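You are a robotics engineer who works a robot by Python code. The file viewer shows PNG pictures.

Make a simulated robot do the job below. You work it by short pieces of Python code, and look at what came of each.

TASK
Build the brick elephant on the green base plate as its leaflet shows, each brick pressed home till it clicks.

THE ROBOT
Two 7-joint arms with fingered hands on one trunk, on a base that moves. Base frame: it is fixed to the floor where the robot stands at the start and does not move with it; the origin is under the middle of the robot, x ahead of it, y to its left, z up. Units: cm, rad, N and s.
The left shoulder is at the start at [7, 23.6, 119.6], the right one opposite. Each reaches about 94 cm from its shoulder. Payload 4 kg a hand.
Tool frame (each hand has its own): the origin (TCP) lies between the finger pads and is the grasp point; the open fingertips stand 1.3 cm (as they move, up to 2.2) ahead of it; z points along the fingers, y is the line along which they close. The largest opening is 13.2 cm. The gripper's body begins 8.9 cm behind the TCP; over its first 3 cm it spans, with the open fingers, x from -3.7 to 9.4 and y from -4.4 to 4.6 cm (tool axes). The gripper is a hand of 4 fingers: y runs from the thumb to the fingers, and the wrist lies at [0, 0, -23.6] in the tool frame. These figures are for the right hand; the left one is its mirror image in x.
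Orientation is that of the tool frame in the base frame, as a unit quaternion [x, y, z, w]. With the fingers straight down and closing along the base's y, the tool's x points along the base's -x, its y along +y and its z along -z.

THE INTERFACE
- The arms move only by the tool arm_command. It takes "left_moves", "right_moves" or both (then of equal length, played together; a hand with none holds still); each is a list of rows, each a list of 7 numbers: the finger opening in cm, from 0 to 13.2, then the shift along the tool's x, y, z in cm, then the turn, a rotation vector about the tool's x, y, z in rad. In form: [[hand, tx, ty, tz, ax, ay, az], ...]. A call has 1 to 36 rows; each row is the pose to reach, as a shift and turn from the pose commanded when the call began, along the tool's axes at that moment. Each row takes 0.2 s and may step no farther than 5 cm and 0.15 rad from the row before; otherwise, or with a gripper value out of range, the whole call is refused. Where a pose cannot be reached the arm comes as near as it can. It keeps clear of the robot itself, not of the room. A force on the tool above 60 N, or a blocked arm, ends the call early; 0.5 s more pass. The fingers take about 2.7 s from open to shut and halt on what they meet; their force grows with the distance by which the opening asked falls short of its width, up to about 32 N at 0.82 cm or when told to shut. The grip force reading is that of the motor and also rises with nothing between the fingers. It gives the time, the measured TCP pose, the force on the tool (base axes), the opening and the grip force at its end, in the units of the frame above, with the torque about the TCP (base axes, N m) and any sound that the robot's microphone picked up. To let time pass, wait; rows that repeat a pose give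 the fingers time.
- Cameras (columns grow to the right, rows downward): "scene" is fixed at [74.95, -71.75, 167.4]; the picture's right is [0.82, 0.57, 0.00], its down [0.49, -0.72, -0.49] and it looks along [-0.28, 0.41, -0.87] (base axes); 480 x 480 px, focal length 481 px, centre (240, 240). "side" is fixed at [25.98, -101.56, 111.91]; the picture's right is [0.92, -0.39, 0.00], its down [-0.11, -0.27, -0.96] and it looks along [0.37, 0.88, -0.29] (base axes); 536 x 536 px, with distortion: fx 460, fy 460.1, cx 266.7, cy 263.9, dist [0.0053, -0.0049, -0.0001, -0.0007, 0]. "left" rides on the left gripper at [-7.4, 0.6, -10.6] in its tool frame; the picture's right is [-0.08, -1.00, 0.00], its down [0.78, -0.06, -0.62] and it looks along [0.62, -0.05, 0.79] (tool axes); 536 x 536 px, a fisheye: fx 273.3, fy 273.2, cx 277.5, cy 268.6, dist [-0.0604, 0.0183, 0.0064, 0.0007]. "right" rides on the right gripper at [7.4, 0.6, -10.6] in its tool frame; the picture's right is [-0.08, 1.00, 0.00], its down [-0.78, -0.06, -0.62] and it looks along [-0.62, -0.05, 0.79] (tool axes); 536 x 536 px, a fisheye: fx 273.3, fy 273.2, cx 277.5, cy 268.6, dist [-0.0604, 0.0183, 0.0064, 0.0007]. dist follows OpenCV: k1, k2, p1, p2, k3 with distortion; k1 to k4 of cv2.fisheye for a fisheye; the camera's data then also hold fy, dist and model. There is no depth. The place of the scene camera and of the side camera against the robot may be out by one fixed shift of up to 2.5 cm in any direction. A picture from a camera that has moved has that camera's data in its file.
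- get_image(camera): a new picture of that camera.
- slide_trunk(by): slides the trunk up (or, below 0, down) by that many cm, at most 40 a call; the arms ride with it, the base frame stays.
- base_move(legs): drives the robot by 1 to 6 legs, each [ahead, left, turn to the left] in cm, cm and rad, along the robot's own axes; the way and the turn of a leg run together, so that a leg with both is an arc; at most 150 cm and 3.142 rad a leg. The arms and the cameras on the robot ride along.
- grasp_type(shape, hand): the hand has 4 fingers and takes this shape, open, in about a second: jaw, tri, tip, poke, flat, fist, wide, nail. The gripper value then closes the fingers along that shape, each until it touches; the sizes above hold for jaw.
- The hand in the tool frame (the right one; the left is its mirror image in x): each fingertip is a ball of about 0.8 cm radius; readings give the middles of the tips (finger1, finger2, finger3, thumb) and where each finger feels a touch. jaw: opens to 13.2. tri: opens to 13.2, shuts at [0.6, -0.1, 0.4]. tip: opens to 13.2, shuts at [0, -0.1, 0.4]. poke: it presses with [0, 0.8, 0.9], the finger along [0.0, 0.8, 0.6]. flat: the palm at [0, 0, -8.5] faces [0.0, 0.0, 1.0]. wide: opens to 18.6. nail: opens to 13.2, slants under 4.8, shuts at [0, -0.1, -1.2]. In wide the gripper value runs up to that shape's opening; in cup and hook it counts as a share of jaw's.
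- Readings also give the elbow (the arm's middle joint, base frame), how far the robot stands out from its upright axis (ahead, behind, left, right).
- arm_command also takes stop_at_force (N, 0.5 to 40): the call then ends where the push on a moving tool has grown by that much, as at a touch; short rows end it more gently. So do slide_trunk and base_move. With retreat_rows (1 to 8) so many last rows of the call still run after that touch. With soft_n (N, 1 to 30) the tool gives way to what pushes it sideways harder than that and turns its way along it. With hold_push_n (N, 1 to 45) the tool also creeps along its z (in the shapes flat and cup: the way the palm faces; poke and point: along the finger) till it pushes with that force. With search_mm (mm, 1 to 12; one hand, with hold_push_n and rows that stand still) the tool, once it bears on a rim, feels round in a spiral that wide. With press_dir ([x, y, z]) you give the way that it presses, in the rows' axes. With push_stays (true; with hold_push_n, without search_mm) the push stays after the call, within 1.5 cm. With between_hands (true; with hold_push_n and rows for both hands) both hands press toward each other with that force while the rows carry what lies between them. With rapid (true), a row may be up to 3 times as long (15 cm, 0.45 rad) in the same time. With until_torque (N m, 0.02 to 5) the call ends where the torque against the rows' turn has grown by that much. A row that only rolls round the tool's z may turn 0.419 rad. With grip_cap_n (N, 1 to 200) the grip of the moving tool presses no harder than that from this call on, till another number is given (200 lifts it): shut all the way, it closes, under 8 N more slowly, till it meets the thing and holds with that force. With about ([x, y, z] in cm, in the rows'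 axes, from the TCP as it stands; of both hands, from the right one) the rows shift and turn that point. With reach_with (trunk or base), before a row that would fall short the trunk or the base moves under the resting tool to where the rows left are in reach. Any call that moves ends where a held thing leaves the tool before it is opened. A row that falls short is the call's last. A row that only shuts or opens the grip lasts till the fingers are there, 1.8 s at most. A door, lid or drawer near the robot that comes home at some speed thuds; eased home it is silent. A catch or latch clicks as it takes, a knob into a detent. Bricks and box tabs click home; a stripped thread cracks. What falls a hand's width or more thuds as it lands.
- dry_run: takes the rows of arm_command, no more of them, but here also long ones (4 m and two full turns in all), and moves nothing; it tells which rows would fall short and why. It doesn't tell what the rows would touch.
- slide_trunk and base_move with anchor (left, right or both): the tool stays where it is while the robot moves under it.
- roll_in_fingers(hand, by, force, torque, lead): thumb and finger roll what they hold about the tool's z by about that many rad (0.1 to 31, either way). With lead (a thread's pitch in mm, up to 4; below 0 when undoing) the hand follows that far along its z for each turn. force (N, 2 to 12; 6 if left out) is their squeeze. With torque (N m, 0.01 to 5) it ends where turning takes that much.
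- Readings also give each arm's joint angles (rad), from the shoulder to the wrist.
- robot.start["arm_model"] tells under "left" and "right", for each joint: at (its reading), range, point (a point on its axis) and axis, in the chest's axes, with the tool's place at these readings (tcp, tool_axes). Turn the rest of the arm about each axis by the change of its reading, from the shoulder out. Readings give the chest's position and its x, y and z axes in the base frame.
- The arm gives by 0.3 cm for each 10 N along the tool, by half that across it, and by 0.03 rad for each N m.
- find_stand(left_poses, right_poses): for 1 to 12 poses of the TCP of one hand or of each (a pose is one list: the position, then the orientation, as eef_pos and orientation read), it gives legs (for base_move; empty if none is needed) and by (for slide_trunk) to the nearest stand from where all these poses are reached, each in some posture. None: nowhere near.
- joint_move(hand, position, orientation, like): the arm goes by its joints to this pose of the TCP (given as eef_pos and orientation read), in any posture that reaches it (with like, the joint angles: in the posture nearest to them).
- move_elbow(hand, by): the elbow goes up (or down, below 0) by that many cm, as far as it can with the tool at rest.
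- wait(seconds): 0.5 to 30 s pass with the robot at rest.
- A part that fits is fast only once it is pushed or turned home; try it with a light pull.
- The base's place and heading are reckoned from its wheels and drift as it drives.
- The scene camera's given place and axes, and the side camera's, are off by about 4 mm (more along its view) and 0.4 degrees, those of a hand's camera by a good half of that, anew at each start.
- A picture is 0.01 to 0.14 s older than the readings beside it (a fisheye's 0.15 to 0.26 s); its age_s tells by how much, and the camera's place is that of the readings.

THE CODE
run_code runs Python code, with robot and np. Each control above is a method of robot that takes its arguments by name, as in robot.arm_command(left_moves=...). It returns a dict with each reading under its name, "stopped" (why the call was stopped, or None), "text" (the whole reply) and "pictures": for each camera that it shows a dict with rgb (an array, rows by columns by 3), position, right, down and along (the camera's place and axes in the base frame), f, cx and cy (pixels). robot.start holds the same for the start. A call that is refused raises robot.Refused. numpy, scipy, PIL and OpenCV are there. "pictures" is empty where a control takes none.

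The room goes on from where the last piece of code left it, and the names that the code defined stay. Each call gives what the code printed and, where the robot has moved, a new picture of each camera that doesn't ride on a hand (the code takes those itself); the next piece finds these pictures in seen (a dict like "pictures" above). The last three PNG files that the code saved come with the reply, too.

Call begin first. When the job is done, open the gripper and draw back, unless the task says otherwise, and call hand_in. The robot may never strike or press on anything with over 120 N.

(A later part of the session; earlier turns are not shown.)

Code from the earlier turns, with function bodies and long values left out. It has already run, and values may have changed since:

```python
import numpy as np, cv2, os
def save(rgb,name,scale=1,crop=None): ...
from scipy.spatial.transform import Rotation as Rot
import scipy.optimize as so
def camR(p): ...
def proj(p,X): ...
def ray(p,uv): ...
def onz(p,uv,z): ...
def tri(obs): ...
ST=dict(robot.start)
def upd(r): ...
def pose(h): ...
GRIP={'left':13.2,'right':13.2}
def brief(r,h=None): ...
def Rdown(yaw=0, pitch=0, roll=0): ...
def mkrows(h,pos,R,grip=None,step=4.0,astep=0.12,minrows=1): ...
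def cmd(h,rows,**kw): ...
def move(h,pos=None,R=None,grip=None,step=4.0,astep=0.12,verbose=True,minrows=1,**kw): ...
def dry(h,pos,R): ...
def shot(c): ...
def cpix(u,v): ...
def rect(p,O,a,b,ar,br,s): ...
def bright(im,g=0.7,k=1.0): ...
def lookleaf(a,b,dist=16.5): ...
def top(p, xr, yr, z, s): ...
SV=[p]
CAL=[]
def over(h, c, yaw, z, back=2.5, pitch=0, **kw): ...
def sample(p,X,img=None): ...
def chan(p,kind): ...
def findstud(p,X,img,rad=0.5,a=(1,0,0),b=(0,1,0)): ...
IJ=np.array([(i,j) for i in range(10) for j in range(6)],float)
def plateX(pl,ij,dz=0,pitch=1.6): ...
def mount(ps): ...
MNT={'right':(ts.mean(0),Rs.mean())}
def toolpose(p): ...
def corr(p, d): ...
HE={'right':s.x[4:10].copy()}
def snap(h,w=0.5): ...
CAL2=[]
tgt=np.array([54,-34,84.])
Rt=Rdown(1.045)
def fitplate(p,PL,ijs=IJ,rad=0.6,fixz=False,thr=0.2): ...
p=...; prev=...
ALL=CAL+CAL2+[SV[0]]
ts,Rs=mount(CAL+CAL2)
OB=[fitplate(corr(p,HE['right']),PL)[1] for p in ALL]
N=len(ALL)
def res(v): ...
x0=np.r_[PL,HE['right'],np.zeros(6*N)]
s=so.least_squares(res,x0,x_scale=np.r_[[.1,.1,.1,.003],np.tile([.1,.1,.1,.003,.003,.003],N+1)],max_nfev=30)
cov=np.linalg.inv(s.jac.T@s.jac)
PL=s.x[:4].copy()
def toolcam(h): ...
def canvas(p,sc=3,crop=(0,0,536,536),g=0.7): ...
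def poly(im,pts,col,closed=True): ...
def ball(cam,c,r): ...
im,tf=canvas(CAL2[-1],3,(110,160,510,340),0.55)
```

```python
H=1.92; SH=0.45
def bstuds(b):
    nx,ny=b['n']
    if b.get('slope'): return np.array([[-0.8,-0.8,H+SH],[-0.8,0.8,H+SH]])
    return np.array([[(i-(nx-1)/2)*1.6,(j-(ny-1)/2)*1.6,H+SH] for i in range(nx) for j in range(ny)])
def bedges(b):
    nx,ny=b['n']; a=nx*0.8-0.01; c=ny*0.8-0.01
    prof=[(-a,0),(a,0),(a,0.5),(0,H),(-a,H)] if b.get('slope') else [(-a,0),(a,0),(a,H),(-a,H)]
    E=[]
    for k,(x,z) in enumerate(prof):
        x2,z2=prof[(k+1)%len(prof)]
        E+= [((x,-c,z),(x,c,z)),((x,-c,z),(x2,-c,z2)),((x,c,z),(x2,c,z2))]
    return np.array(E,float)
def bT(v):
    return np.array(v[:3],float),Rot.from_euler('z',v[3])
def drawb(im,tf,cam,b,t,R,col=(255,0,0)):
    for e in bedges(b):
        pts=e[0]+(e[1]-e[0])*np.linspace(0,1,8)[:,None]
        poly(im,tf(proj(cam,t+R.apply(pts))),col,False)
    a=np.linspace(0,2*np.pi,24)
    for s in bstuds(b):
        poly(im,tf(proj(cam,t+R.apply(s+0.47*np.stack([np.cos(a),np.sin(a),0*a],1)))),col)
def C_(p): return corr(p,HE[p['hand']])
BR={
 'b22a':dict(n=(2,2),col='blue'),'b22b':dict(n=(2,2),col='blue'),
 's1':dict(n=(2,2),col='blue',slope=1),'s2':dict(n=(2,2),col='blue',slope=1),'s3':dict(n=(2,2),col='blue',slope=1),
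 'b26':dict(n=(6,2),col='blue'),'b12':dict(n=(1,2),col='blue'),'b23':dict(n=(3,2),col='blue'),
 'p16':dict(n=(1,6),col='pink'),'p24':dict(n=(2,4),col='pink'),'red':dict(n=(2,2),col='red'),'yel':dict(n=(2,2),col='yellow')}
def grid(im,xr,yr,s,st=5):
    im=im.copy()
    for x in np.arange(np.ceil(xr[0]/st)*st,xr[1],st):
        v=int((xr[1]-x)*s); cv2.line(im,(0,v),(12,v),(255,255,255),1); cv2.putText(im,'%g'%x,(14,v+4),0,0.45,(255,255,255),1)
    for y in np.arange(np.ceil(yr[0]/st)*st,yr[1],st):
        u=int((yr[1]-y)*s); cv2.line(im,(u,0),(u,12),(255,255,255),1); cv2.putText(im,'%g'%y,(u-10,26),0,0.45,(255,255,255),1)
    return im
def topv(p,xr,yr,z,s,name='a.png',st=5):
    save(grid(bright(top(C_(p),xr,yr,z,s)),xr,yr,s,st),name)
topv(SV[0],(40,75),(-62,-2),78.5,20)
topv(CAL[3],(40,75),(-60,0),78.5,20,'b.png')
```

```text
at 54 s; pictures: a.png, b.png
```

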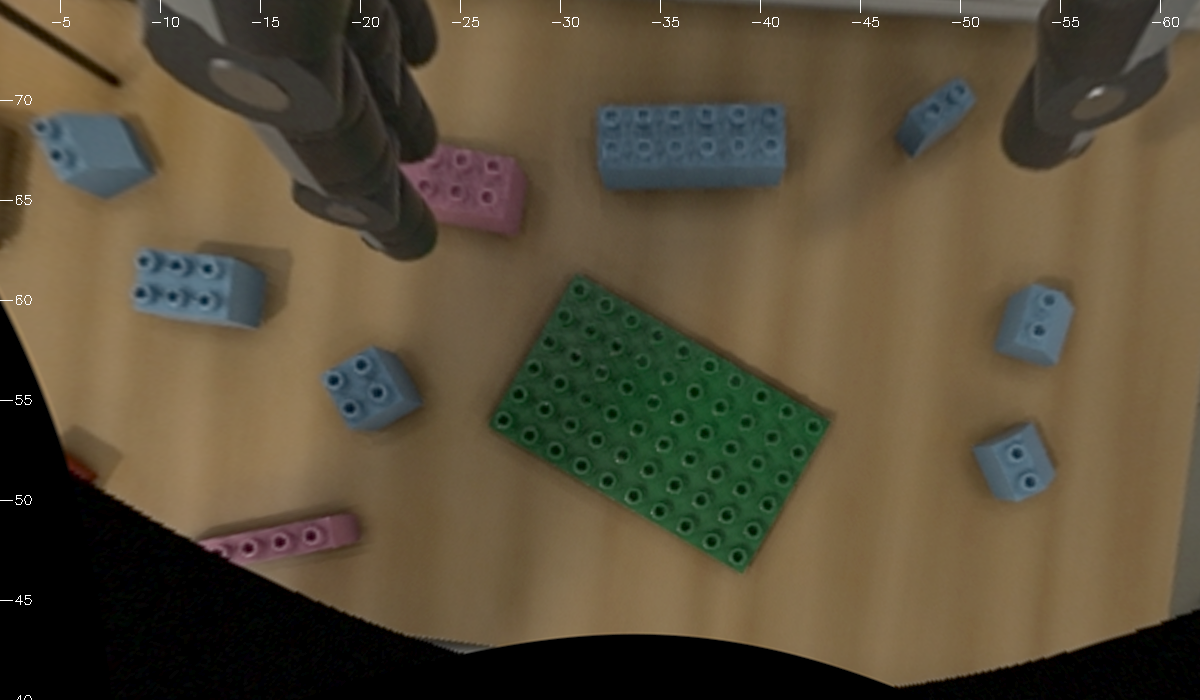

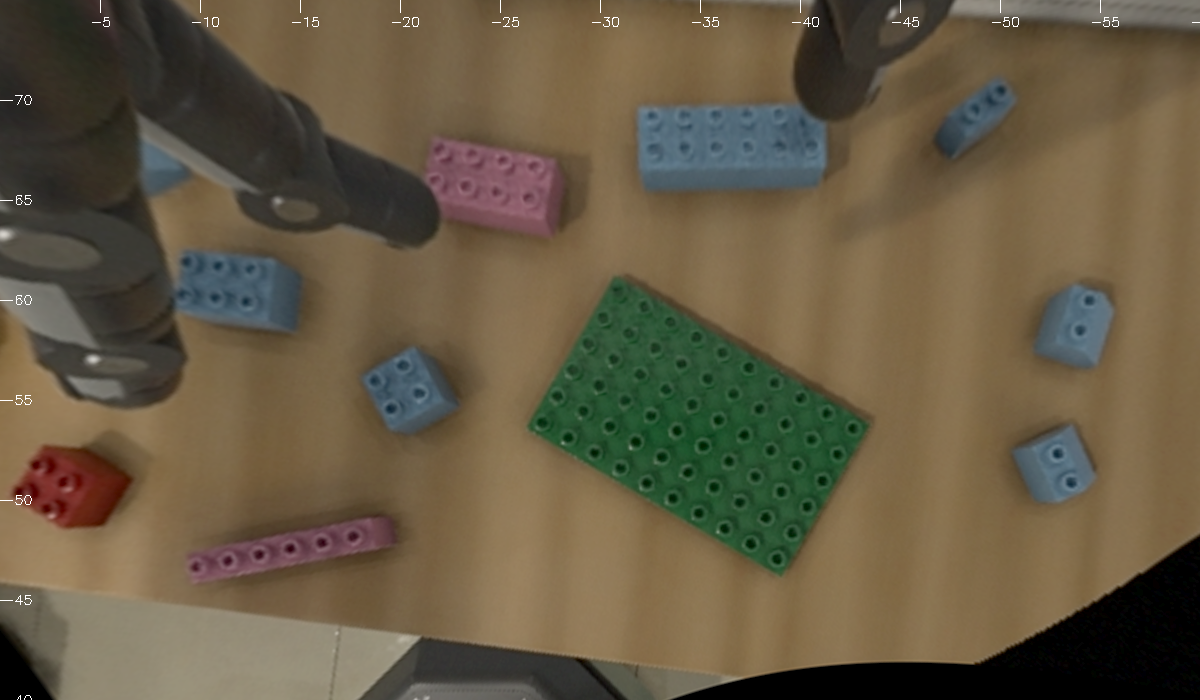

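```python
ZT=76.13
def sl(x,y,a): return [x+0.8*np.cos(a),y+0.8*np.sin(a),ZT,a]
G={'b22a':[55.7,-19.8,ZT,0.52],'b26':[68.45,-36.55,ZT,1.59],'b12':[70,-49.3,ZT,0.59],'p24':[66.4,-24.2,ZT,-0.17],'b23':[61,-10.8,ZT,1.48],'p16':[47.45,-13.7,ZT,0.19],'red':[50.6,-2.2,ZT,0.55],
's1':sl(59.25,-54.25,-1.9),'s2':sl(51.6,-53.2,-1.13),'s3':sl(67.9,-4.45,-1.1),'yel':[58.4,5.4,ZT,0.1],'b22b':[56,42.8,ZT,0.3]}
for k in G: BR[k]['v']=np.array(G[k],float)
def fitbrick(name,ps,fixz=True,rad=0.55,thr=0.12,v0=None,verbose=True):
    b=BR[name]; v0=np.array(b['v'] if v0 is None else v0,float); st=bstuds(b); obs=[]
    t,R=bT(v0)
    for p in ps:
        q=C_(p); img=chan(p,b['col'])
        for s_ in st:
            X=t+R.apply(s_); u0=proj(q,X)[0]
            if np.hypot(u0[0]-277.5,u0[1]-268.6)>270: continue
            uv,sc=findstud(q,X,img,rad)
            if uv is not None and sc>thr: obs.append((q,s_,uv,sc))
    def full(v): return np.array([v[0],v[1],v0[2] if fixz else v[2],v[3]])
    def f(v):
        t,R=bT(full(v)); return np.concatenate([proj(q,t+R.apply(s_))[0]-uv for q,s_,uv,sc in obs])
    s=so.least_squares(f,v0,loss='cauchy',f_scale=0.7)
    if verbose: print(name,full(s.x),'n',len(obs),'med',round(float(np.median(abs(s.fun))),2),'max',round(float(abs(s.fun).max()),2))
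    return full(s.x)
for k in ['b22a','b26','p24','b23','p16','s1','s2','b12']:
    BR[k]['v']=fitbrick(k,CAL+[SV[0]],fixz=False,thr=0.2)
q=C_(CAL[1]); im,tf=canvas(q,3,(60,60,536,400))
for k in BR:
    if k not in('b22b','yel'): drawb(im,tf,q,BR[k],*bT(BR[k]['v']))
save(im,'a.png')
q=C_(CAL[2]); im,tf=canvas(q,3,(130,20,536,360))
for k in BR:
    if k not in('b22b','yel'): drawb(im,tf,q,BR[k],*bT(BR[k]['v']))
save(im,'b.png')
```

```text
b22a [ 55.676 -19.723  75.967   0.513] n 34 med 0.29 max 1.51
b26 [ 68.517 -36.558  75.943   1.595] n 92 med 0.34 max 5.59
p24 [ 66.387 -24.141  75.969  -0.177] n 60 med 0.4 max 4.44
b23 [ 61.009 -10.563  75.9     1.454] n 39 med 0.34 max 1.18
p16 [ 47.393 -13.768  76.194   0.189] n 19 med 0.16 max 2.33
s1 [ 59.121 -55.299  75.744  -1.843] n 7 med 0.27 max 1.43
s2 [ 51.925 -54.152  75.821  -1.142] n 10 med 0.42 max 1.12
b12 [ 70.092 -49.405  75.97    0.63 ] n 14 med 0.28 max 3.18
at 54 s; pictures: a.png, b.png
```

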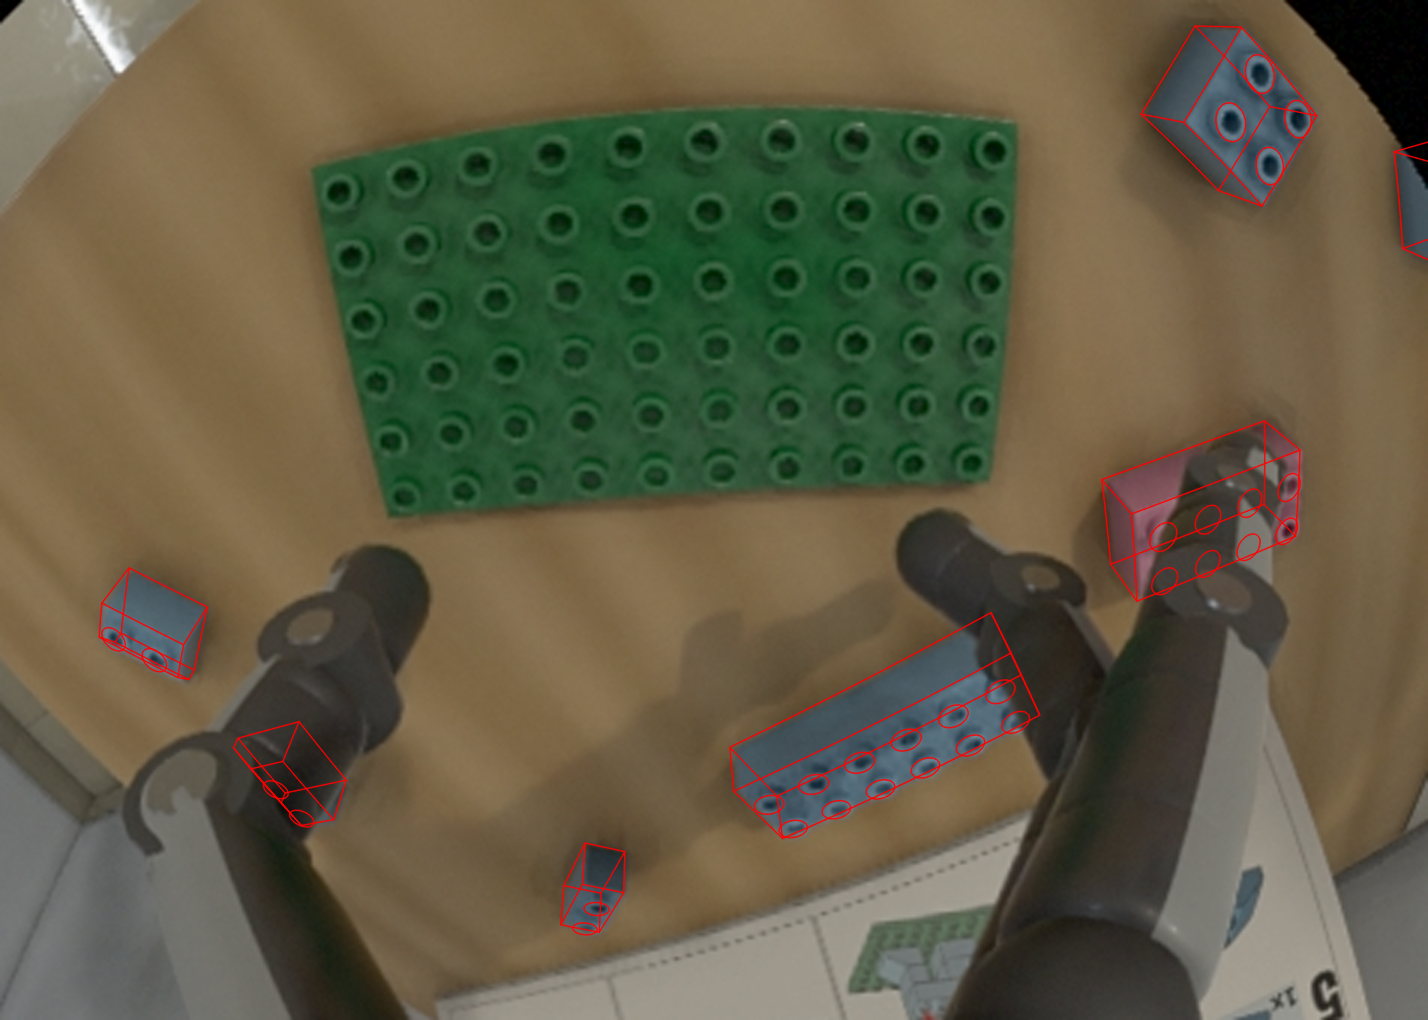

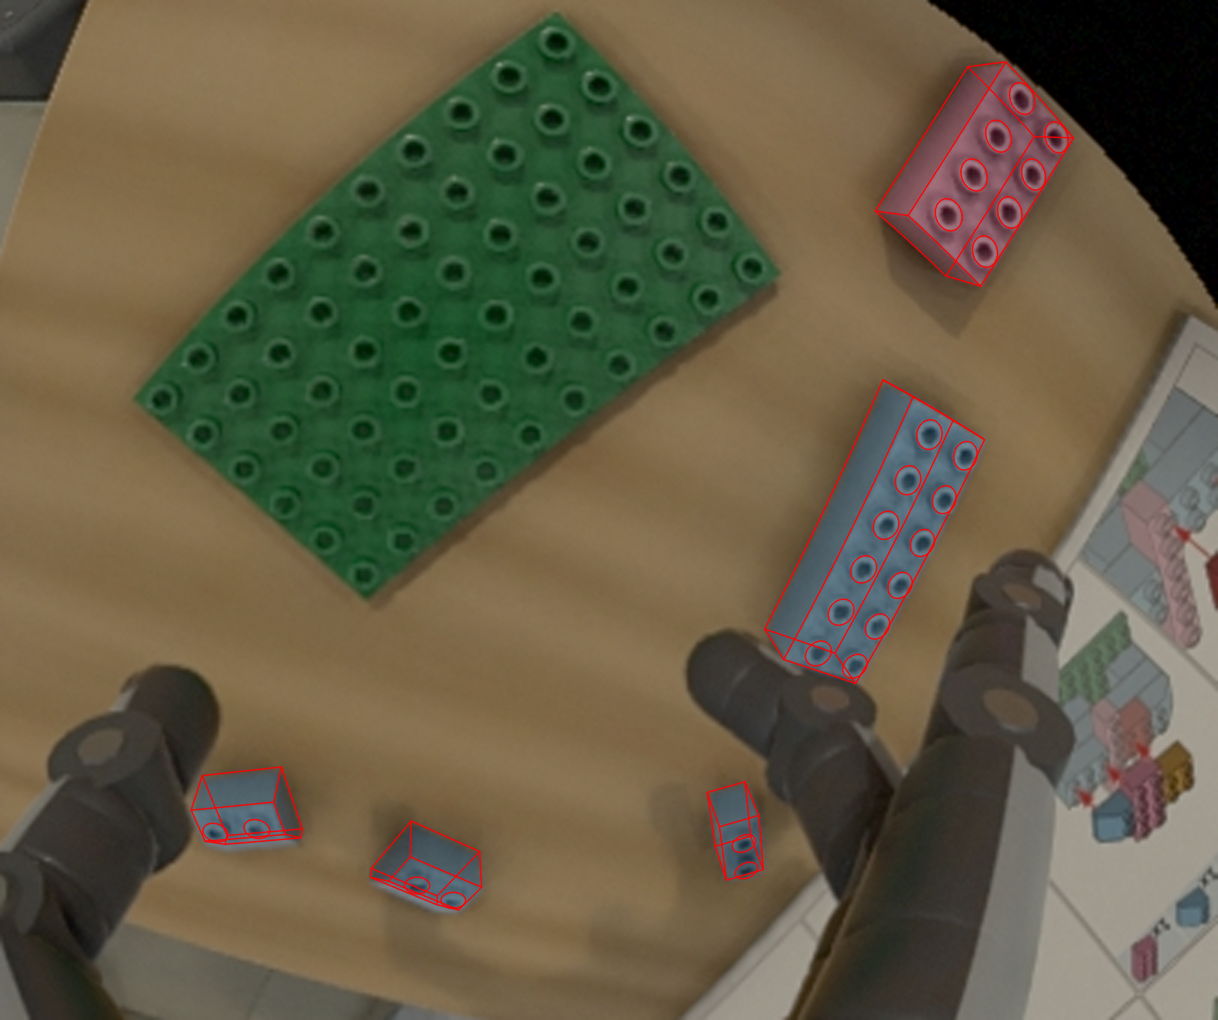

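```python
move('right',[60,-44,81],Rdown(1.044),grip=8)
r=cmd('right',[[3.2,0,0,0,0,0,0]]); print(r['right_fingertips'],r['right_finger_gap'])
move('right',[60,-44,78.3],Rdown(1.044))
p=snap('right'); print(p['tcp'],toolpose(p)[0])
r=cmd('right',[[3.2,0,0,0.08*(k+1),0,0,0] for k in range(20)],stop_at_force=2.5)
print(r['text'])
p=snap('right'); print(p['tcp'],toolpose(p)[0],ST['right_mean force'],ST['right_fingertips'])
q=C_(p); v,o,e=fitplate(q,PL); print(v-PL,len(o),e)
im,tf=canvas(q,3,(110,100,510,340),0.55)
for c in ST['right_fingertips']: poly(im,tf(ball(toolcam('right'),c,0.8)),(255,0,0))
save(im,'a.png')
move('right',[60,-44,84],Rdown(1.044))
```

```text
right t 55.4 pos [59.82, -44.0, 81.14] q [-0.499, 0.867, -0.001, 0.0] F [0.1, 0.3, 0.2] M [0.01, 0.05, 0.0] gap 7.99 gf 0.1 stopped None
[[2.27, 10.35, -1.34], [0.03, 2.34, 0.55], [-2.34, 10.28, -1.31], [-0.01, -2.57, 0.26]] 3.29
right t 57.8 pos [59.86, -43.82, 79.9] q [-0.499, 0.867, -0.001, 0.0] F [0.2, -0.4, 1.1] M [0.01, -0.01, 0.01] gap 3.3 gf 0.1 stopped None
[ 59.88 -43.81  79.9 ] [ 59.951 -43.889  79.86 ]
time: 59.7
left_eef_pos: [60.25, 22.26, 103.14]
left_orientation: [0.0, 1.0, 0.001, -0.001]
left_contact_force: [-0.1, 0.1, 0.4]
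left_moment: [-0.01, 0.02, -0.04]
left_finger_gap: 13.18
left_gripper_force: 0.0
left_shape: jaw
left_fingertips: [[-2.29, 7.41, 0.48], [0.04, 7.33, 0.52], [2.31, 7.37, 0.54], [-0.08, -7.52, 0.39]]
left_joint angles: [2.251, 0.426, -2.292, 1.464, -1.243, 0.646, -2.222]
left_elbow: [34.0, 35.48, 138.64]
right_eef_pos: [59.7, -43.98, 79.69]
right_orientation: [-0.498, 0.867, 0.001, 0.003]
right_contact_force: [0.6, 0.4, 0.5]
right_moment: [-0.01, -0.02, 0.0]
right_finger_gap: 3.3
right_gripper_force: 0.1
right_shape: tip
right_fingertips: [[2.24, 10.24, -1.2], [0.03, 2.34, 0.55], [-2.34, 10.28, -1.31], [-0.01, -2.57, 0.26]]
right_joint angles: [-1.155, 2.546, 0.293, 1.342, -0.583, 0.529, -0.241]
right_elbow: [35.26, -42.22, 128.66]
right hand out of reach, approached as far as the arm can: row 5 (row 5: joint 1, 2 at its end (1 is at the shoulder); short by 0.3 cm and 0.0 rad)
right joints allow a turn about the tool's z of: [3.142, -2.793]
trunk travel left (down, up): [-67.5, 26.5]
robot x, y, heading: [-0.15, -0.22, -0.009]
stands out: [70.3, 28.8, 44.1, 52.8]
chest position: [0.56, -0.09, 119.54]
chest axes: [[1.0, 0.0, -0.0042], [0.0, 1.0, 0.0007], [0.0042, -0.0007, 1.0]]
[ 59.71 -43.99  79.69] [ 59.825 -43.935  79.611] [0.03, 0.01, 0.31] [[2.24, 10.24, -1.2], [0.03, 2.34, 0.55], [-2.34, 10.28, -1.31], [-0.01, -2.57, 0.26]]
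[-0.038 -0.046  0.039 -0.   ] 43 0.1745627307527684
right t 61.1 pos [60.02, -44.12, 83.94] q [-0.5, 0.866, -0.001, 0.0] F [-0.5, -0.5, -0.2] M [-0.01, 0.02, -0.01] gap 3.3 gf 0.0 stopped None
at 61 s; pictures: scene, side, a.png
```

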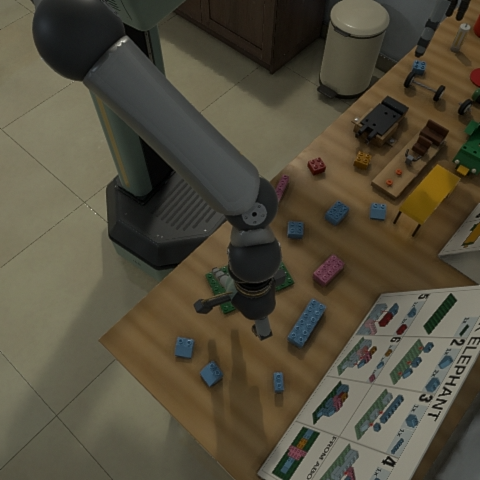

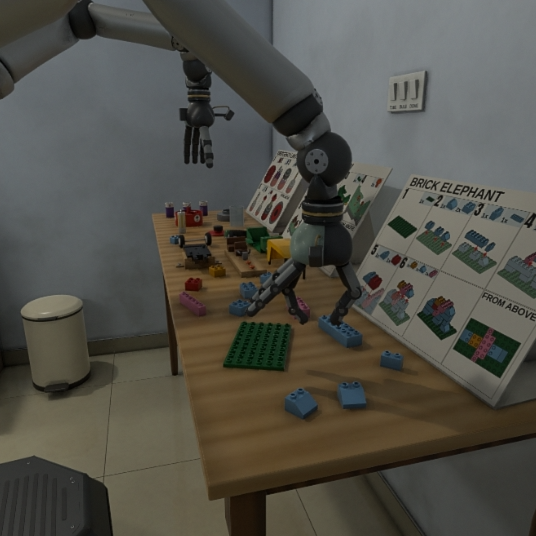

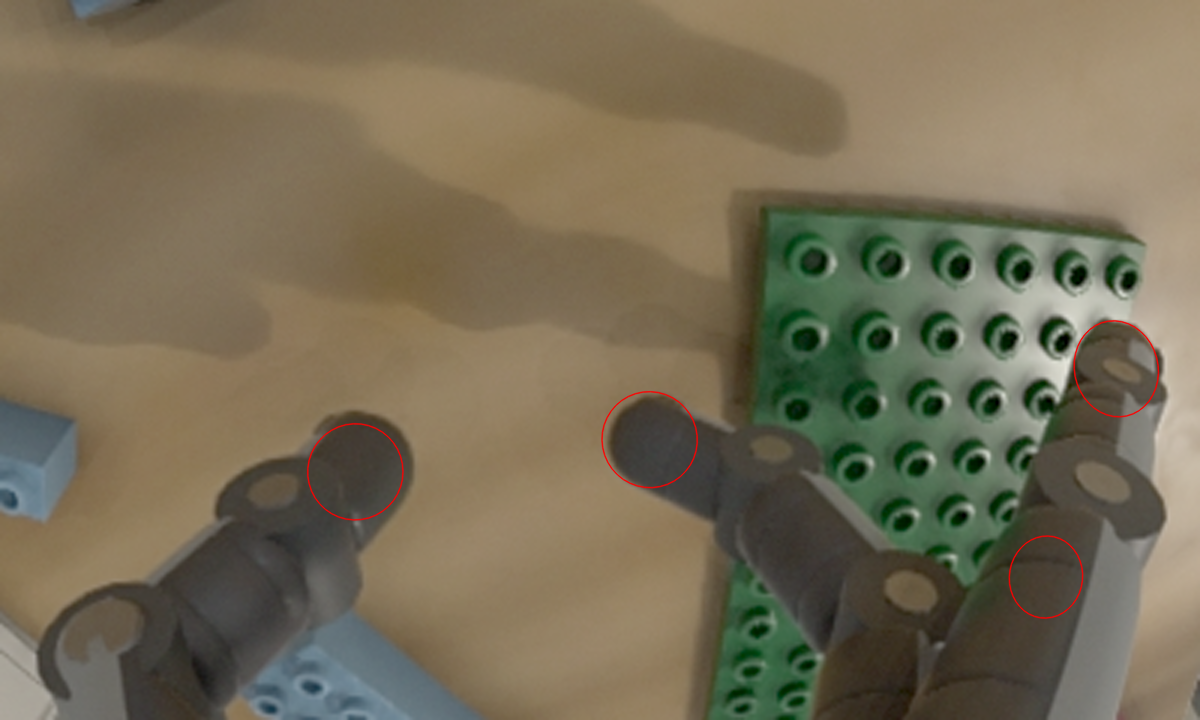

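```python
AM=robot.start['arm_model']
def fk(h,q,chest=(0.4,-0.15,119.6)):
    m=AM[h]; R=np.eye(3); t=np.zeros(3); pts=[]
    for a,pt,q0,qq in zip(m['axis'],m['point'],m['at'],q):
        a=np.array(a)/np.linalg.norm(a); pt=np.array(pt); pts.append(R@pt+t+chest)
        Ri=Rot.from_rotvec(a*(qq-q0)).as_matrix(); t=t+R@(pt-Ri@pt); R=R@Ri
    return R@np.array(m['tcp'])+t+chest, R@np.array(m['tool_axes']).T, np.array(pts)
print(fk('right',ST['right_joint angles'])[:2],pose('right')[0])
RG=np.array(AM['right']['range'])
def ik(h,pos,R,q0,chest=(0.4,-0.15,119.6),w=0.02):
    Rm=R.as_matrix(); mid=RG.mean(1); half=(RG[:,1]-RG[:,0])/2
    def f(q):
        p,M,_=fk(h,q,chest); return np.r_[(p-pos),30*Rot.from_matrix(M@Rm.T).as_rotvec(),w*10*((q-mid)/half)[:6]**3]
    s=so.least_squares(f,np.clip(q0,RG[:,0]+1e-3,RG[:,1]-1e-3),bounds=(RG[:,0],RG[:,1]))
    return s.x,np.linalg.norm(s.fun[:6])
for dz in (0,-10):
  for q0 in ([-0.9,2.2,0.6,1.6,-1,0.3,0],[1.5,0.6,-1.7,1.5,-1,0.5,0],[1.2,0.8,1.7,1.5,1,0.5,0],[0.5,1.3,-0.5,1.5,-1.2,0.5,0]):
    print('dz',dz,q0)
    for pos in ([54,-35,78],[59,-55,78],[70,-49,78],[58,5,78],[54,-35,92]):
        q,e=ik('right',np.array(pos),Rdown(1.044),np.array(q0,float),(0.4,-0.15,119.6+dz)); print('  ',pos,q,round(e,2),fk('right',q,(0.4,-0.15,119.6+dz))[2][3])
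```

```text
(array([ 59.855, -44.006,  84.603]), array([[-0.503, -0.864,  0.008],
       [-0.864,  0.503, -0.003],
       [-0.001, -0.008, -1.   ]])) [ 60.02 -44.12  83.94]
dz 0 [-0.9, 2.2, 0.6, 1.6, -1, 0.3, 0]
   [54, -35, 78] [-1.152  2.502  0.457  1.647 -0.701  0.278 -0.105] 0.0 [ 34.393 -43.063 128.908]
   [59, -55, 78] [-1.152  2.546 -0.064  1.242 -0.199  0.637 -0.174] 2.17 [ 34.484 -43.075 128.606]
   [70, -49, 78] [-1.152  2.566  0.163  1.211 -0.366  0.574 -0.196] 8.09 [ 35.164 -41.922 128.945]
   [58, 5, 78] [-1.152  2.566  0.871  1.986 -0.652  0.081  0.324] 20.41 [ 35.667 -40.33  130.342]
   [54, -35, 92] [-0.866  2.419  0.557  1.74  -0.997  0.424 -0.169] 0.0 [ 29.43  -45.148 135.361]
dz 0 [1.5, 0.6, -1.7, 1.5, -1, 0.5, 0]
   [54, -35, 78] [ 1.641  0.876 -2.023  1.567 -1.173  0.05  -0.353] 0.0 [ 31.495 -48.326 120.157]
   [59, -55, 78] [ 1.543  0.825 -2.038  0.79  -1.2    0.324 -1.014] 0.0 [ 32.63  -47.077 117.692]
   [70, -49, 78] [ 1.467  0.384 -2.566  0.305 -0.911  0.888 -0.724] 1.86 [ 39.47  -34.884 113.791]
   [58, 5, 78] [ 1.597 -0.136 -2.057  1.017 -1.156  0.276  0.161] 0.0 [ 41.124 -16.006 119.19 ]
   [54, -35, 92] [ 2.087  0.855 -2.243  1.694 -1.265  0.298 -0.273] 0.0 [ 29.408 -48.044 130.269]
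dz 0 [1.2, 0.8, 1.7, 1.5, 1, 0.5, 0]
   [54, -35, 78] [ 1.829 -0.271  2.34   1.623  0.865  0.217  0.766] 0.0 [ 40.538 -16.33  126.369]
   [59, -55, 78] [1.592 0.275 2.158 0.837 1.123 0.402 0.9  ] 0.0 [ 39.81  -35.395 118.787]
   [70, -49, 78] [1.504 0.352 2.566 0.386 0.931 0.811 1.019] 2.12 [ 38.83  -37.061 115.067]
   [58, 5, 78] [ 1.358 -0.401  2.274  0.035  1.38   0.75   2.347] 3.25 [ 38.827 -12.111 110.844]
   [54, -35, 92] [ 2.173 -0.277  2.365  1.755  0.881  0.466  0.691] 0.0 [ 36.31  -16.039 137.174]
dz 0 [0.5, 1.3, -0.5, 1.5, -1.2, 0.5, 0]
   [54, -35, 78] [ 1.641  0.876 -2.023  1.567 -1.173  0.05  -0.353] 0.0 [ 31.495 -48.326 120.157]
   [59, -55, 78] [ 1.543  0.825 -2.038  0.79  -1.2    0.324 -1.014] 0.0 [ 32.63  -47.077 117.692]
   [70, -49, 78] [ 1.467  0.384 -2.566  0.305 -0.911  0.888 -0.724] 1.86 [ 39.47  -34.884 113.791]
   [58, 5, 78] [ 1.597 -0.136 -2.057  1.017 -1.156  0.276  0.161] 0.0 [ 41.124 -16.006 119.19 ]
   [54, -35, 92] [ 2.087  0.855 -2.243  1.694 -1.265  0.298 -0.273] 0.0 [ 29.408 -48.044 130.269]
dz -10 [-0.9, 2.2, 0.6, 1.6, -1, 0.3, 0]
   [54, -35, 78] [-0.953  2.419  0.553  1.727 -0.937  0.364 -0.157] 0.0 [ 30.707 -45.147 123.359]
   [59, -55, 78] [-1.063  2.433  0.263  1.13  -0.789  0.723 -0.582] 0.0 [ 32.007 -45.424 120.249]
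   [70, -49, 78] [-1.152  2.566  0.349  1.013 -0.703  0.738 -0.434] 4.36 [ 35.385 -41.447 119.204]
   [58, 5, 78] [-1.152  2.566  1.075  1.95  -0.851  0.166  0.356] 16.91 [ 35.63  -40.026 120.904]
   [54, -35, 92] [-0.666  2.466  0.546  1.712 -1.122  0.609 -0.226] 0.0 [ 26.506 -43.85  130.245]
dz -10 [1.5, 0.6, -1.7, 1.5, -1, 0.5, 0]
   [54, -35, 78] [ 1.965  0.873 -2.185  1.676 -1.241  0.22  -0.283] 0.0 [ 30.146 -48.408 117.455]
   [59, -55, 78] [ 1.838  0.852 -2.239  0.93  -1.297  0.417 -0.968] 0.0 [ 31.404 -47.959 114.464]
   [70, -49, 78] [ 1.66   0.4   -2.566  0.378 -1.139  0.898 -0.881] 1.61 [ 39.814 -35.408 110.102]
   [58, 5, 78] [ 1.854 -0.117 -2.113  1.179 -1.13   0.477  0.281] 0.0 [ 40.306 -16.705 117.77 ]
   [54, -35, 92] [ 2.363  0.768 -2.381  1.675 -1.315  0.518 -0.297] 0.0 [ 27.228 -45.989 127.054]
dz -10 [1.2, 0.8, 1.7, 1.5, 1, 0.5, 0]
   [54, -35, 78] [ 2.082 -0.275  2.367  1.736  0.868  0.389  0.698] 0.0 [ 37.785 -16.121 124.47 ]
   [59, -55, 78] [1.857 0.245 2.204 1.031 1.081 0.59  0.763] 0.0 [ 39.296 -34.318 117.362]
   [70, -49, 78] [1.701 0.354 2.566 0.471 1.019 0.945 1.036] 1.28 [ 39.112 -37.087 111.357]
   [58, 5, 78] [ 1.495 -0.401  2.566  0.046  1.466  1.017  2.387] 4.48 [ 39.421 -11.473 104.66 ]
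   [54, -35, 92] [ 2.368 -0.276  2.343  1.737  0.951  0.672  0.727] 0.0 [ 32.347 -16.12  132.561]
dz -10 [0.5, 1.3, -0.5, 1.5, -1.2, 0.5, 0]
   [54, -35, 78] [ 1.965  0.873 -2.185  1.676 -1.241  0.22  -0.283] 0.0 [ 30.146 -48.408 117.455]
   [59, -55, 78] [ 1.838  0.852 -2.239  0.93  -1.297  0.417 -0.968] 0.0 [ 31.404 -47.959 114.464]
   [70, -49, 78] [ 1.66   0.4   -2.566  0.378 -1.139  0.898 -0.881] 1.61 [ 39.814 -35.408 110.102]
   [58, 5, 78] [ 1.854 -0.117 -2.113  1.179 -1.131  0.477  0.281] 0.0 [ 40.306 -16.706 117.769]
   [54, -35, 92] [ 2.363  0.768 -2.381  1.675 -1.315  0.518 -0.297] 0.0 [ 27.228 -45.989 127.054]
at 61 s; pictures: none, as the robot has not moved
```

```python
move('right',[55,-44,102],Rdown(1.044))
move('right',[38,-48,104],Rdown(0.6))
print(ST['right_joint angles'])
q,e=ik('right',np.array([38,-48,104]),Rdown(0.6),np.array([1.6,0.9,-2.0,1.57,-1.17,0.05,-0.35])); print(q,e)
try:
    r=upd(robot.joint_move(hand='right',position=[38,-48,104],orientation=[float(v) for v in Rdown(0.6).as_quat()],like=[float(v) for v in q])); print(r['text'])
except robot.Refused as ex_: print('refused',ex_)
```

```text
right t 63.0 pos [54.98, -43.84, 101.85] q [-0.5, 0.866, -0.001, 0.0] F [0.3, -0.3, 0.2] M [0.0, -0.02, -0.01] gap 3.3 gf 0.0 stopped None
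right t 64.5 pos [37.95, -48.01, 103.95] q [-0.292, 0.956, 0.0, -0.001] F [0.1, 0.9, -0.4] M [0.01, 0.02, 0.02] gap 3.3 gf 0.0 stopped None
[0.065, 2.232, -0.086, 2.063, -1.215, 0.565, -0.049]
[ 2.661  1.127 -2.566  1.946 -1.466  0.378  0.022] 8.029696371156795
time: 65.1
left_eef_pos: [60.24, 22.25, 103.17]
left_orientation: [0.0, 1.0, 0.001, -0.001]
left_contact_force: [0.1, -0.3, 0.0]
left_moment: [0.0, 0.02, 0.01]
left_finger_gap: 13.18
left_gripper_force: 0.2
left_shape: jaw
left_fingertips: [[-2.29, 7.41, 0.48], [0.04, 7.33, 0.52], [2.31, 7.37, 0.54], [-0.08, -7.52, 0.39]]
left_joint angles: [2.248, 0.422, -2.295, 1.457, -1.243, 0.649, -2.225]
left_elbow: [33.74, 35.68, 138.6]
right_eef_pos: [38.14, -48.04, 104.02]
right_orientation: [-0.297, 0.955, 0.0, -0.001]
right_contact_force: [1.3, -0.3, -0.4]
right_moment: [0.0, 0.04, 0.0]
right_finger_gap: 3.3
right_gripper_force: 0.1
right_shape: tip
right_fingertips: [[2.24, 10.24, -1.2], [0.03, 2.34, 0.55], [-2.32, 10.3, -1.18], [-0.01, -2.57, 0.26]]
right_joint angles: [0.059, 2.236, -0.08, 2.058, -1.216, 0.571, -0.058]
right_elbow: [8.79, -51.09, 140.87]
trunk travel left (down, up): [-67.5, 26.5]
robot x, y, heading: [-0.15, -0.22, -0.009]
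stands out: [70.4, 28.8, 43.9, 59.3]
chest position: [0.43, -0.04, 119.57]
chest axes: [[1.0, -0.0001, -0.0033], [0.0001, 1.0, 0.0009], [0.0033, -0.0009, 1.0]]
at 65 s; pictures: scene, side
```

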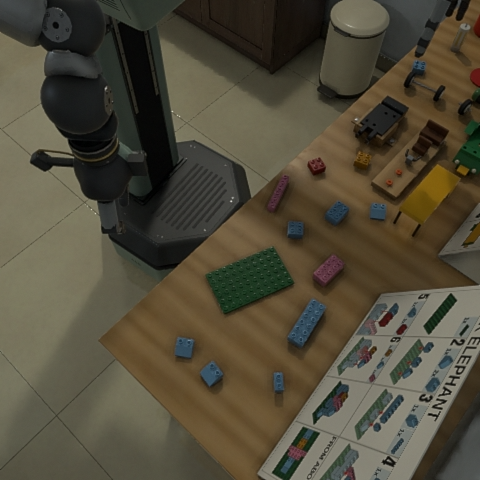

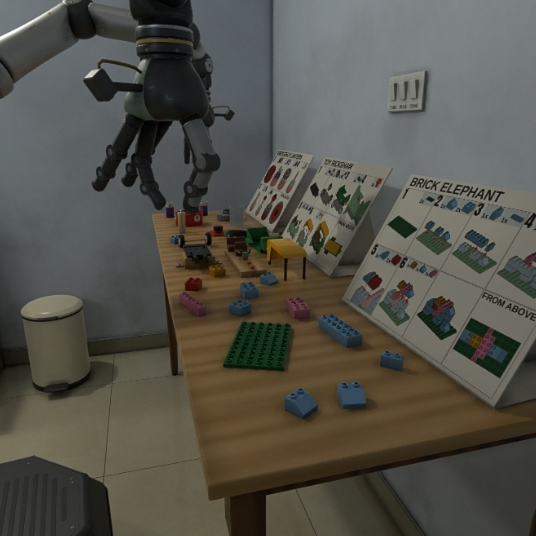

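```python
qa=np.array(ST['right_joint angles'])
for pos in ([50,-40,97],[48,-45,95],[52,-35,100]):
    q,e=ik('right',np.array(pos),Rdown(0.8),np.array([1.6,0.9,-2.0,1.57,-1.17,0.05,-0.35])); print(pos,q,e)
    for s_ in np.linspace(0,1,7):
        p_,M,pts=fk('right',qa+(q-qa)*s_); print('   ',p_,M[:,2],pts[3])
```

```text
[50, -40, 97] [ 2.314  0.992 -2.35   1.787 -1.367  0.347 -0.124] 0.001805391440102907
    [ 37.781 -47.818 104.516] [ 0.004 -0.004 -1.   ] [  8.871 -50.888 141.152]
    [ 35.706 -50.206 100.317] [ 0.093  0.188 -0.978] [  3.627 -55.19  133.74 ]
    [ 36.824 -46.947  94.813] [ 0.123  0.372 -0.92 ] [  3.879 -57.664 125.665]
    [ 40.095 -40.754  91.2  ] [ 0.077  0.482 -0.873] [  8.79  -58.278 120.249]
    [ 43.608 -35.495  90.252] [-0.006  0.464 -0.886] [ 15.815 -57.208 119.642]
    [ 46.887 -34.682  91.782] [-0.046  0.294 -0.955] [ 21.752 -54.763 124.143]
    [ 50.001 -39.999  96.999] [ 0.  0. -1.] [ 23.872 -51.29  132.281]
[48, -45, 95] [ 2.297  1.132 -2.341  1.766 -1.425  0.266 -0.262] 0.0023082191661827774
    [ 37.781 -47.818 104.516] [ 0.004 -0.004 -1.   ] [  8.871 -50.888 141.152]
    [ 35.343 -51.372 100.828] [ 0.092  0.15  -0.984] [  3.356 -54.85  134.419]
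    [ 35.7   -49.669  95.287] [ 0.127  0.308 -0.943] [  2.767 -57.328 126.786]
    [ 38.45  -44.982  91.037] [ 0.097  0.411 -0.907] [  6.546 -58.291 121.173]
    [ 41.924 -40.734  89.358] [ 0.029  0.404 -0.914] [ 12.641 -57.875 119.619]
    [ 45.237 -40.164  90.4  ] [-0.017  0.261 -0.965] [ 18.309 -56.326 122.665]
    [ 48.001 -44.999  94.998] [ 0.  0. -1.] [ 21.035 -53.917 129.319]
[52, -35, 100] [ 2.345  0.839 -2.352  1.771 -1.32   0.449 -0.01 ] 0.0015181583016395672
    [ 37.781 -47.818 104.516] [ 0.004 -0.004 -1.   ] [  8.871 -50.888 141.152]
    [ 36.194 -49.082  99.988] [ 0.097  0.229 -0.969] [  3.903 -55.541 132.986]
    [ 38.127 -44.301  94.751] [ 0.121  0.441 -0.889] [  5.103 -57.947 124.44 ]
    [ 41.855 -36.626  91.997] [ 0.054  0.557 -0.829] [ 11.263 -58.069 119.323]
    [ 45.284 -30.382  91.906] [-0.047  0.523 -0.851] [ 19.205 -56.141 119.871]
    [ 48.486 -29.319  93.987] [-0.081  0.325 -0.942] [ 25.19  -52.564 126.006]
    [ 52.001 -34.999  99.999] [ 0.  0. -1.] [ 26.324 -47.784 135.597]
at 65 s; pictures: none, as the robot has not moved
```

```python
try:
    r=upd(robot.joint_move(hand='right',position=[52,-35,100],orientation=[float(v) for v in Rdown(0.8).as_quat()],like=[float(v) for v in q])); brief(r,'right'); print(r['right_joint angles'])
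except robot.Refused as ex_: print('refused',ex_)
def notes(r):
    for l in r['text'].split('\n'):
        k=l.split(':')[0]
        if not(k.startswith('left_') or k.startswith('right_') or k in('time','trunk travel left (down, up)','robot x, y, heading','stands out','chest position','chest axes')): print('  >>',l)
_move=move
def move(h,*a,**kw):
    r=_move(h,*a,**kw); notes(r); return r
if ST['right_joint angles'][0]>1:
    move('right',[60,-44,84],Rdown(1.044)); print(ST['right_joint angles'])
    move('right',[60,-44,78.3],Rdown(1.044))
    p=snap('right'); print(p['tcp'],toolpose(p)[0]); q=C_(p); v,o,e=fitplate(q,PL); print(v-PL,len(o),e)
    r=cmd('right',[[3.2,0,0,0.08*(k+1),0,0,0] for k in range(20)],stop_at_force=2.5)
    brief(r,'right'); notes(r); print([l for l in r['text'].split('\n') if 'touch' in l])
    p=snap('right'); print(p['tcp'],toolpose(p)[0],ST['right_mean force'],ST['right_fingertips'])
    q=C_(p); v,o,e=fitplate(q,PL); print(v-PL,len(o),e)
    move('right',[60,-44,84],Rdown(1.044))
```

```text
right t 70.7 pos [51.92, -34.95, 100.15] q [-0.389, 0.921, 0.002, 0.0] F [0.4, 0.6, -0.3] M [0.0, -0.04, 0.01] gap 3.3 gf 0.0 stopped None
[2.363, 0.843, -2.354, 1.789, -1.325, 0.45, 0.002]
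right t 72.3 pos [59.94, -44.17, 84.01] q [-0.499, 0.866, -0.002, 0.0] F [0.3, 0.3, 0.3] M [-0.01, 0.03, -0.03] gap 3.3 gf 0.1 stopped None
  >> right joints allow a turn about the tool's z of: [3.665, -2.443]
[1.836, 0.815, -2.231, 1.253, -1.176, 0.305, -0.604]
right t 73.8 pos [60.35, -44.01, 78.24] q [-0.499, 0.866, -0.002, 0.001] F [-1.1, -0.6, 0.6] M [-0.02, 0.01, -0.02] gap 3.3 gf 0.1 stopped None
  >> right joints allow a turn about the tool's z of: [3.84, -2.443]
[ 60.34 -44.    78.23] [ 60.42  -43.946  78.181]
[-0.005 -0.102 -0.027  0.   ] 47 0.25303804923709095
right t 77.1 pos [60.48, -43.91, 77.35] q [-0.499, 0.866, -0.002, 0.0] F [-0.3, 0.1, 1.2] M [-0.02, -0.01, 0.0] gap 3.34 gf 0.1 stopped stopped in row 11 (right hand): the force on the tool changed by as much as was asked; the commanded pose now lies on the row's line, as far along as the tool got
  >> right joints allow a turn about the tool's z of: [3.84, -2.443]
  >> stopped in row 11 (right hand): the force on the tool changed by as much as was asked; the commanded pose now lies on the row's line, as far along as the tool got
['right_touch: [-, [-0.23, 2.33, 1.32], -, [-0.27, -2.91, 1.45]]']
[ 60.47 -43.9   77.4 ] [ 60.39  -43.906  77.335] [-0.22, 0.02, 1.83] [[2.24, 10.24, -1.2], [-0.08, 2.4, 0.62], [-2.32, 10.3, -1.18], [0.04, -2.56, 0.32]]
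[ 0.029 -0.126 -0.083 -0.001] 36 0.2760623324391105
right t 78.4 pos [59.59, -43.98, 84.06] q [-0.499, 0.867, 0.002, -0.001] F [0.7, 0.6, -0.6] M [0.01, 0.01, 0.0] gap 3.36 gf 0.1 stopped None
  >> right joints allow a turn about the tool's z of: [3.665, -2.443]
at 78 s; pictures: scene, side
```

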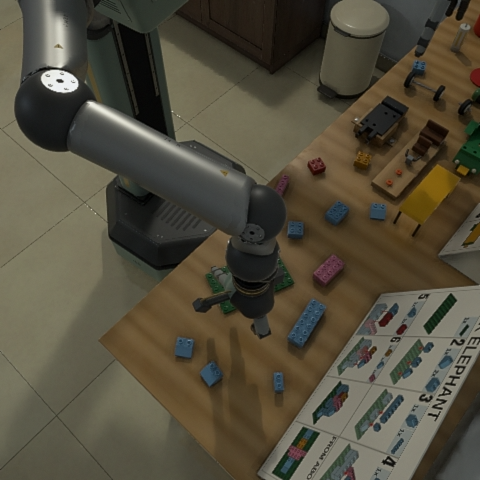

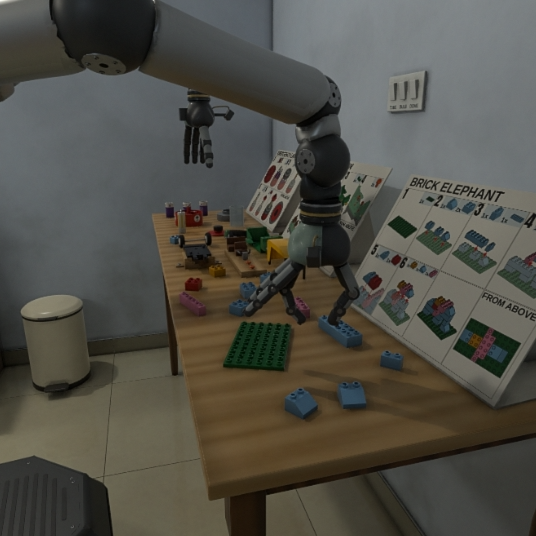

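```python
ZT=76.02
for k in BR: BR[k]['v'][2]=ZT
def notes(r):
    for l in r['text'].split('\n'):
        k=l.split(':')[0]
        if 'touch' in k or not(k.startswith('left_') or k.startswith('right_') or 'joints allow' in k or k in('time','trunk travel left (down, up)','robot x, y, heading','stands out','chest position','chest axes')): print('  >>',l)
def wrap(a,per=2*np.pi): return (a+per/2)%per-per/2
def yawof(R): 
    y=R.apply([0,1,0]); return np.arctan2(y[1],y[0])-np.pi/2
def relmove(h,dw,Rcur,Rtgt=None,grip=None,step=1.0,**kw):
    d=Rcur.inv().apply(dw); rv=np.zeros(3) if Rtgt is None else (Rcur.inv()*Rtgt).as_rotvec()
    n=max(1,int(np.ceil(np.linalg.norm(d)/step)),int(np.ceil(np.linalg.norm(rv)/0.1)))
    g=GRIP[h] if grip is None else grip
    r=cmd(h,[[g,*(d*(i+1)/n),*(rv*(i+1)/n)] for i in range(n)],**kw)
    if r['stopped'] or 'reach' in r['text']: brief(r,h); notes(r)
    return r
def showb(p,name,fn='a.png',sc=4,half=(130,100),tips=True):
    q=C_(p); b=BR[name]; t,R=bT(b['v']); c=proj(q,t+[0,0,1])[0].astype(int)
    crop=(max(0,c[0]-half[0]),max(0,c[1]-half[1]),min(536,c[0]+half[0]),min(536,c[1]+half[1]))
    im,tf=canvas(q,sc,crop,0.6); drawb(im,tf,q,b,t,R); save(im,fn)
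def aim(h,name,yaw,z,off=(0,0),n=1,verbose=True):
    # look at the brick, then move so that the pinch is over it (off: grip point in brick axes), TCP at z
    b=BR[name]
    for it in range(n):
        p=snap(h); b['v']=fitbrick(name,[p],verbose=verbose); q=C_(p)
        yw=yaw+wrap(b['v'][3]-yaw,np.pi/2); Rt=Rdown(yw); t,R=bT(b['v'])
        tgt=t+R.apply([off[0],off[1],0])-Rt.apply([0,-0.06,0]); tgt[2]=z
        d=tgt-q['pt']
        if verbose: print('  aim d',d,'dyaw',round(wrap(yw-yawof(q['Rt'])),3))
        relmove(h,d,q['Rt'],Rt)
    return p
move('right',[55.68,-19.72,86],Rdown(2.084),grip=5.2)
p=aim('right','b22a',2.084,ZT+4.5)
p=aim('right','b22a',2.084,ZT+4.2)
showb(p,'b22a')
```

```text
right t 81.0 pos [55.91, -19.87, 86.02] q [0.862, -0.508, -0.001, 0.002] F [0.3, 0.3, -0.1] M [0.03, 0.02, -0.03] gap 5.14 gf 0.1 stopped None
b22a [ 55.659 -19.724  76.02    0.512] n 4 med 0.03 max 0.14
  aim d [-0.365 -0.009 -5.499] dyaw 0.006
b22a [ 55.713 -19.827  76.02    0.511] n 4 med 0.14 max 0.3
  aim d [ 0.    -0.053 -0.229] dyaw -0.005
at 84 s; pictures: scene, side, a.png
```

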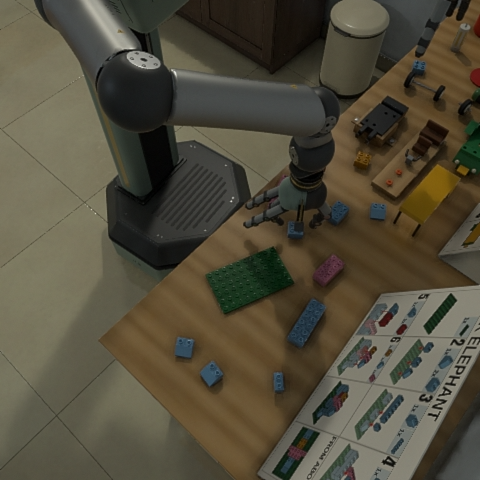

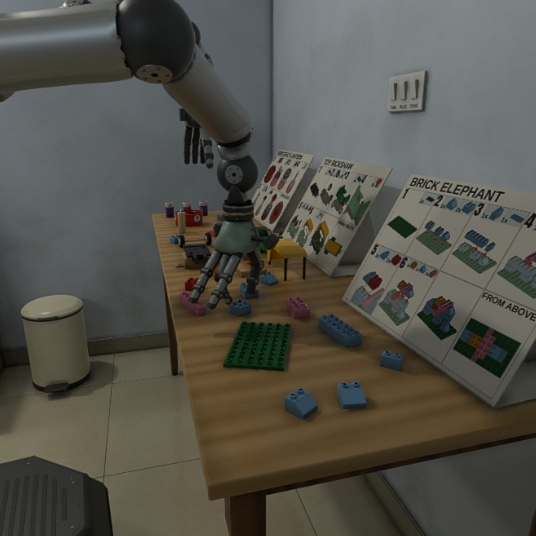

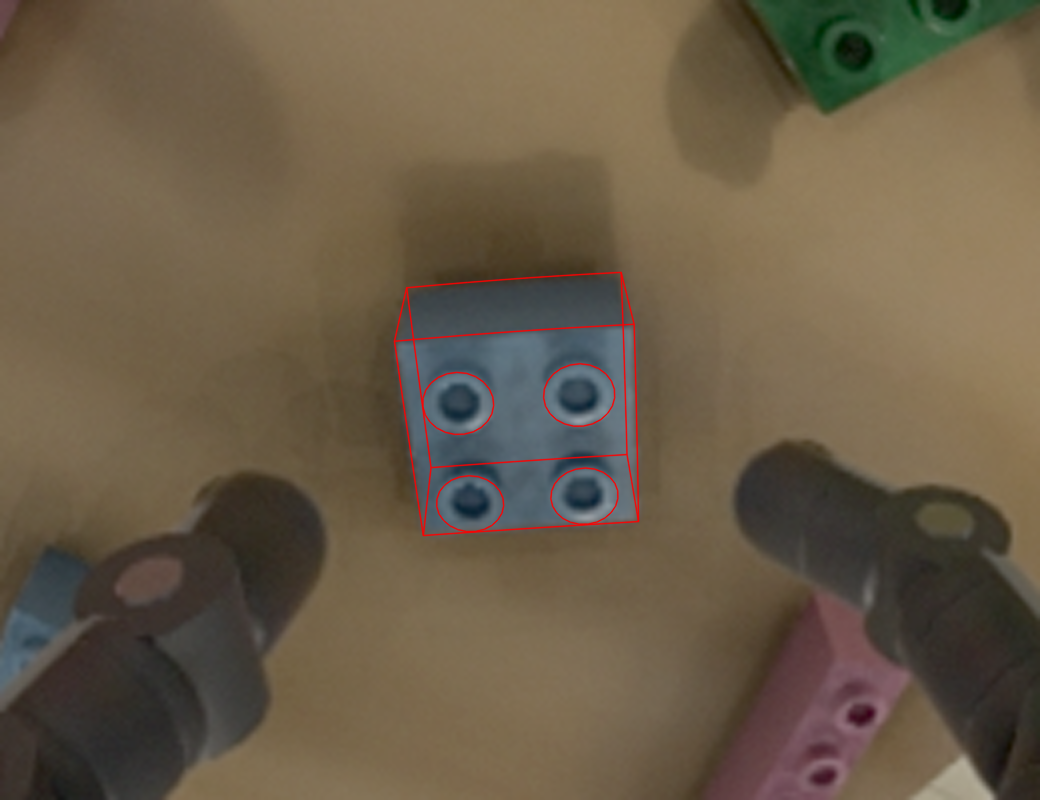

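```python
GZ=1.92
p=aim('right','b22a',2.084,ZT+GZ)
p=aim('right','b22a',2.084,ZT+GZ)
p0=snap('right'); BR['b22a']['v']=fitbrick('b22a',[p0]); q=C_(p0)
t,R=bT(BR['b22a']['v']); print('in tool',q['Rt'].inv().apply(t-q['pt']),(q['Rt'].inv()*R).as_euler('zyx'))
r=cmd('right',[[3.5,0,0,0,0,0,0],[2.9,0,0,0,0,0,0]],grip_cap_n=200); brief(r,'right'); notes(r)
r=cmd('right',[[0,0,0,0,0,0,0]]*2); brief(r,'right'); notes(r); print(r['right_fingertips'])
p1=snap('right'); BR['b22a']['v']=fitbrick('b22a',[p1]); showb(p1,'b22a')
```

```text
b22a [ 55.738 -19.777  76.02    0.514] n 4 med 0.04 max 0.09
  aim d [-0.003  0.05  -2.363] dyaw -0.002
b22a [ 55.752 -19.819  76.02    0.511] n 4 med 0.2 max 0.29
  aim d [ 0.011 -0.023  0.12 ] dyaw 0.005
b22a [ 55.661 -19.801  76.02    0.511] n 4 med 0.04 max 0.12
in tool [-0.01  -0.076  2.117] [ 1.565 -0.003  3.138]
right t 89.0 pos [55.5, -19.85, 77.99] q [0.863, -0.505, 0.0, -0.002] F [-0.3, 1.1, 0.8] M [0.0, 0.0, -0.02] gap 3.07 gf 10.9 stopped None
  >> right_touch: [-, [0.05, 1.5, 0.35], -, [-0.02, -1.73, 0.36]]
right t 89.9 pos [55.5, -19.86, 77.99] q [0.863, -0.505, 0.0, -0.002] F [-0.2, 0.8, 0.6] M [-0.01, 0.02, -0.01] gap 2.85 gf 31.5 stopped None
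  >> right_touch: [-, [0.03, 1.43, 0.43], -, [-0.02, -1.6, 0.3]]
[[2.3, 8.23, 0.22], [-0.03, 1.98, 0.45], [-2.33, 8.09, 0.2], [0.01, -2.22, 0.19]]
b22a [ 55.578 -19.796  76.02    0.52 ] n 4 med 0.14 max 0.33
at 90 s; pictures: scene, side, a.png
```

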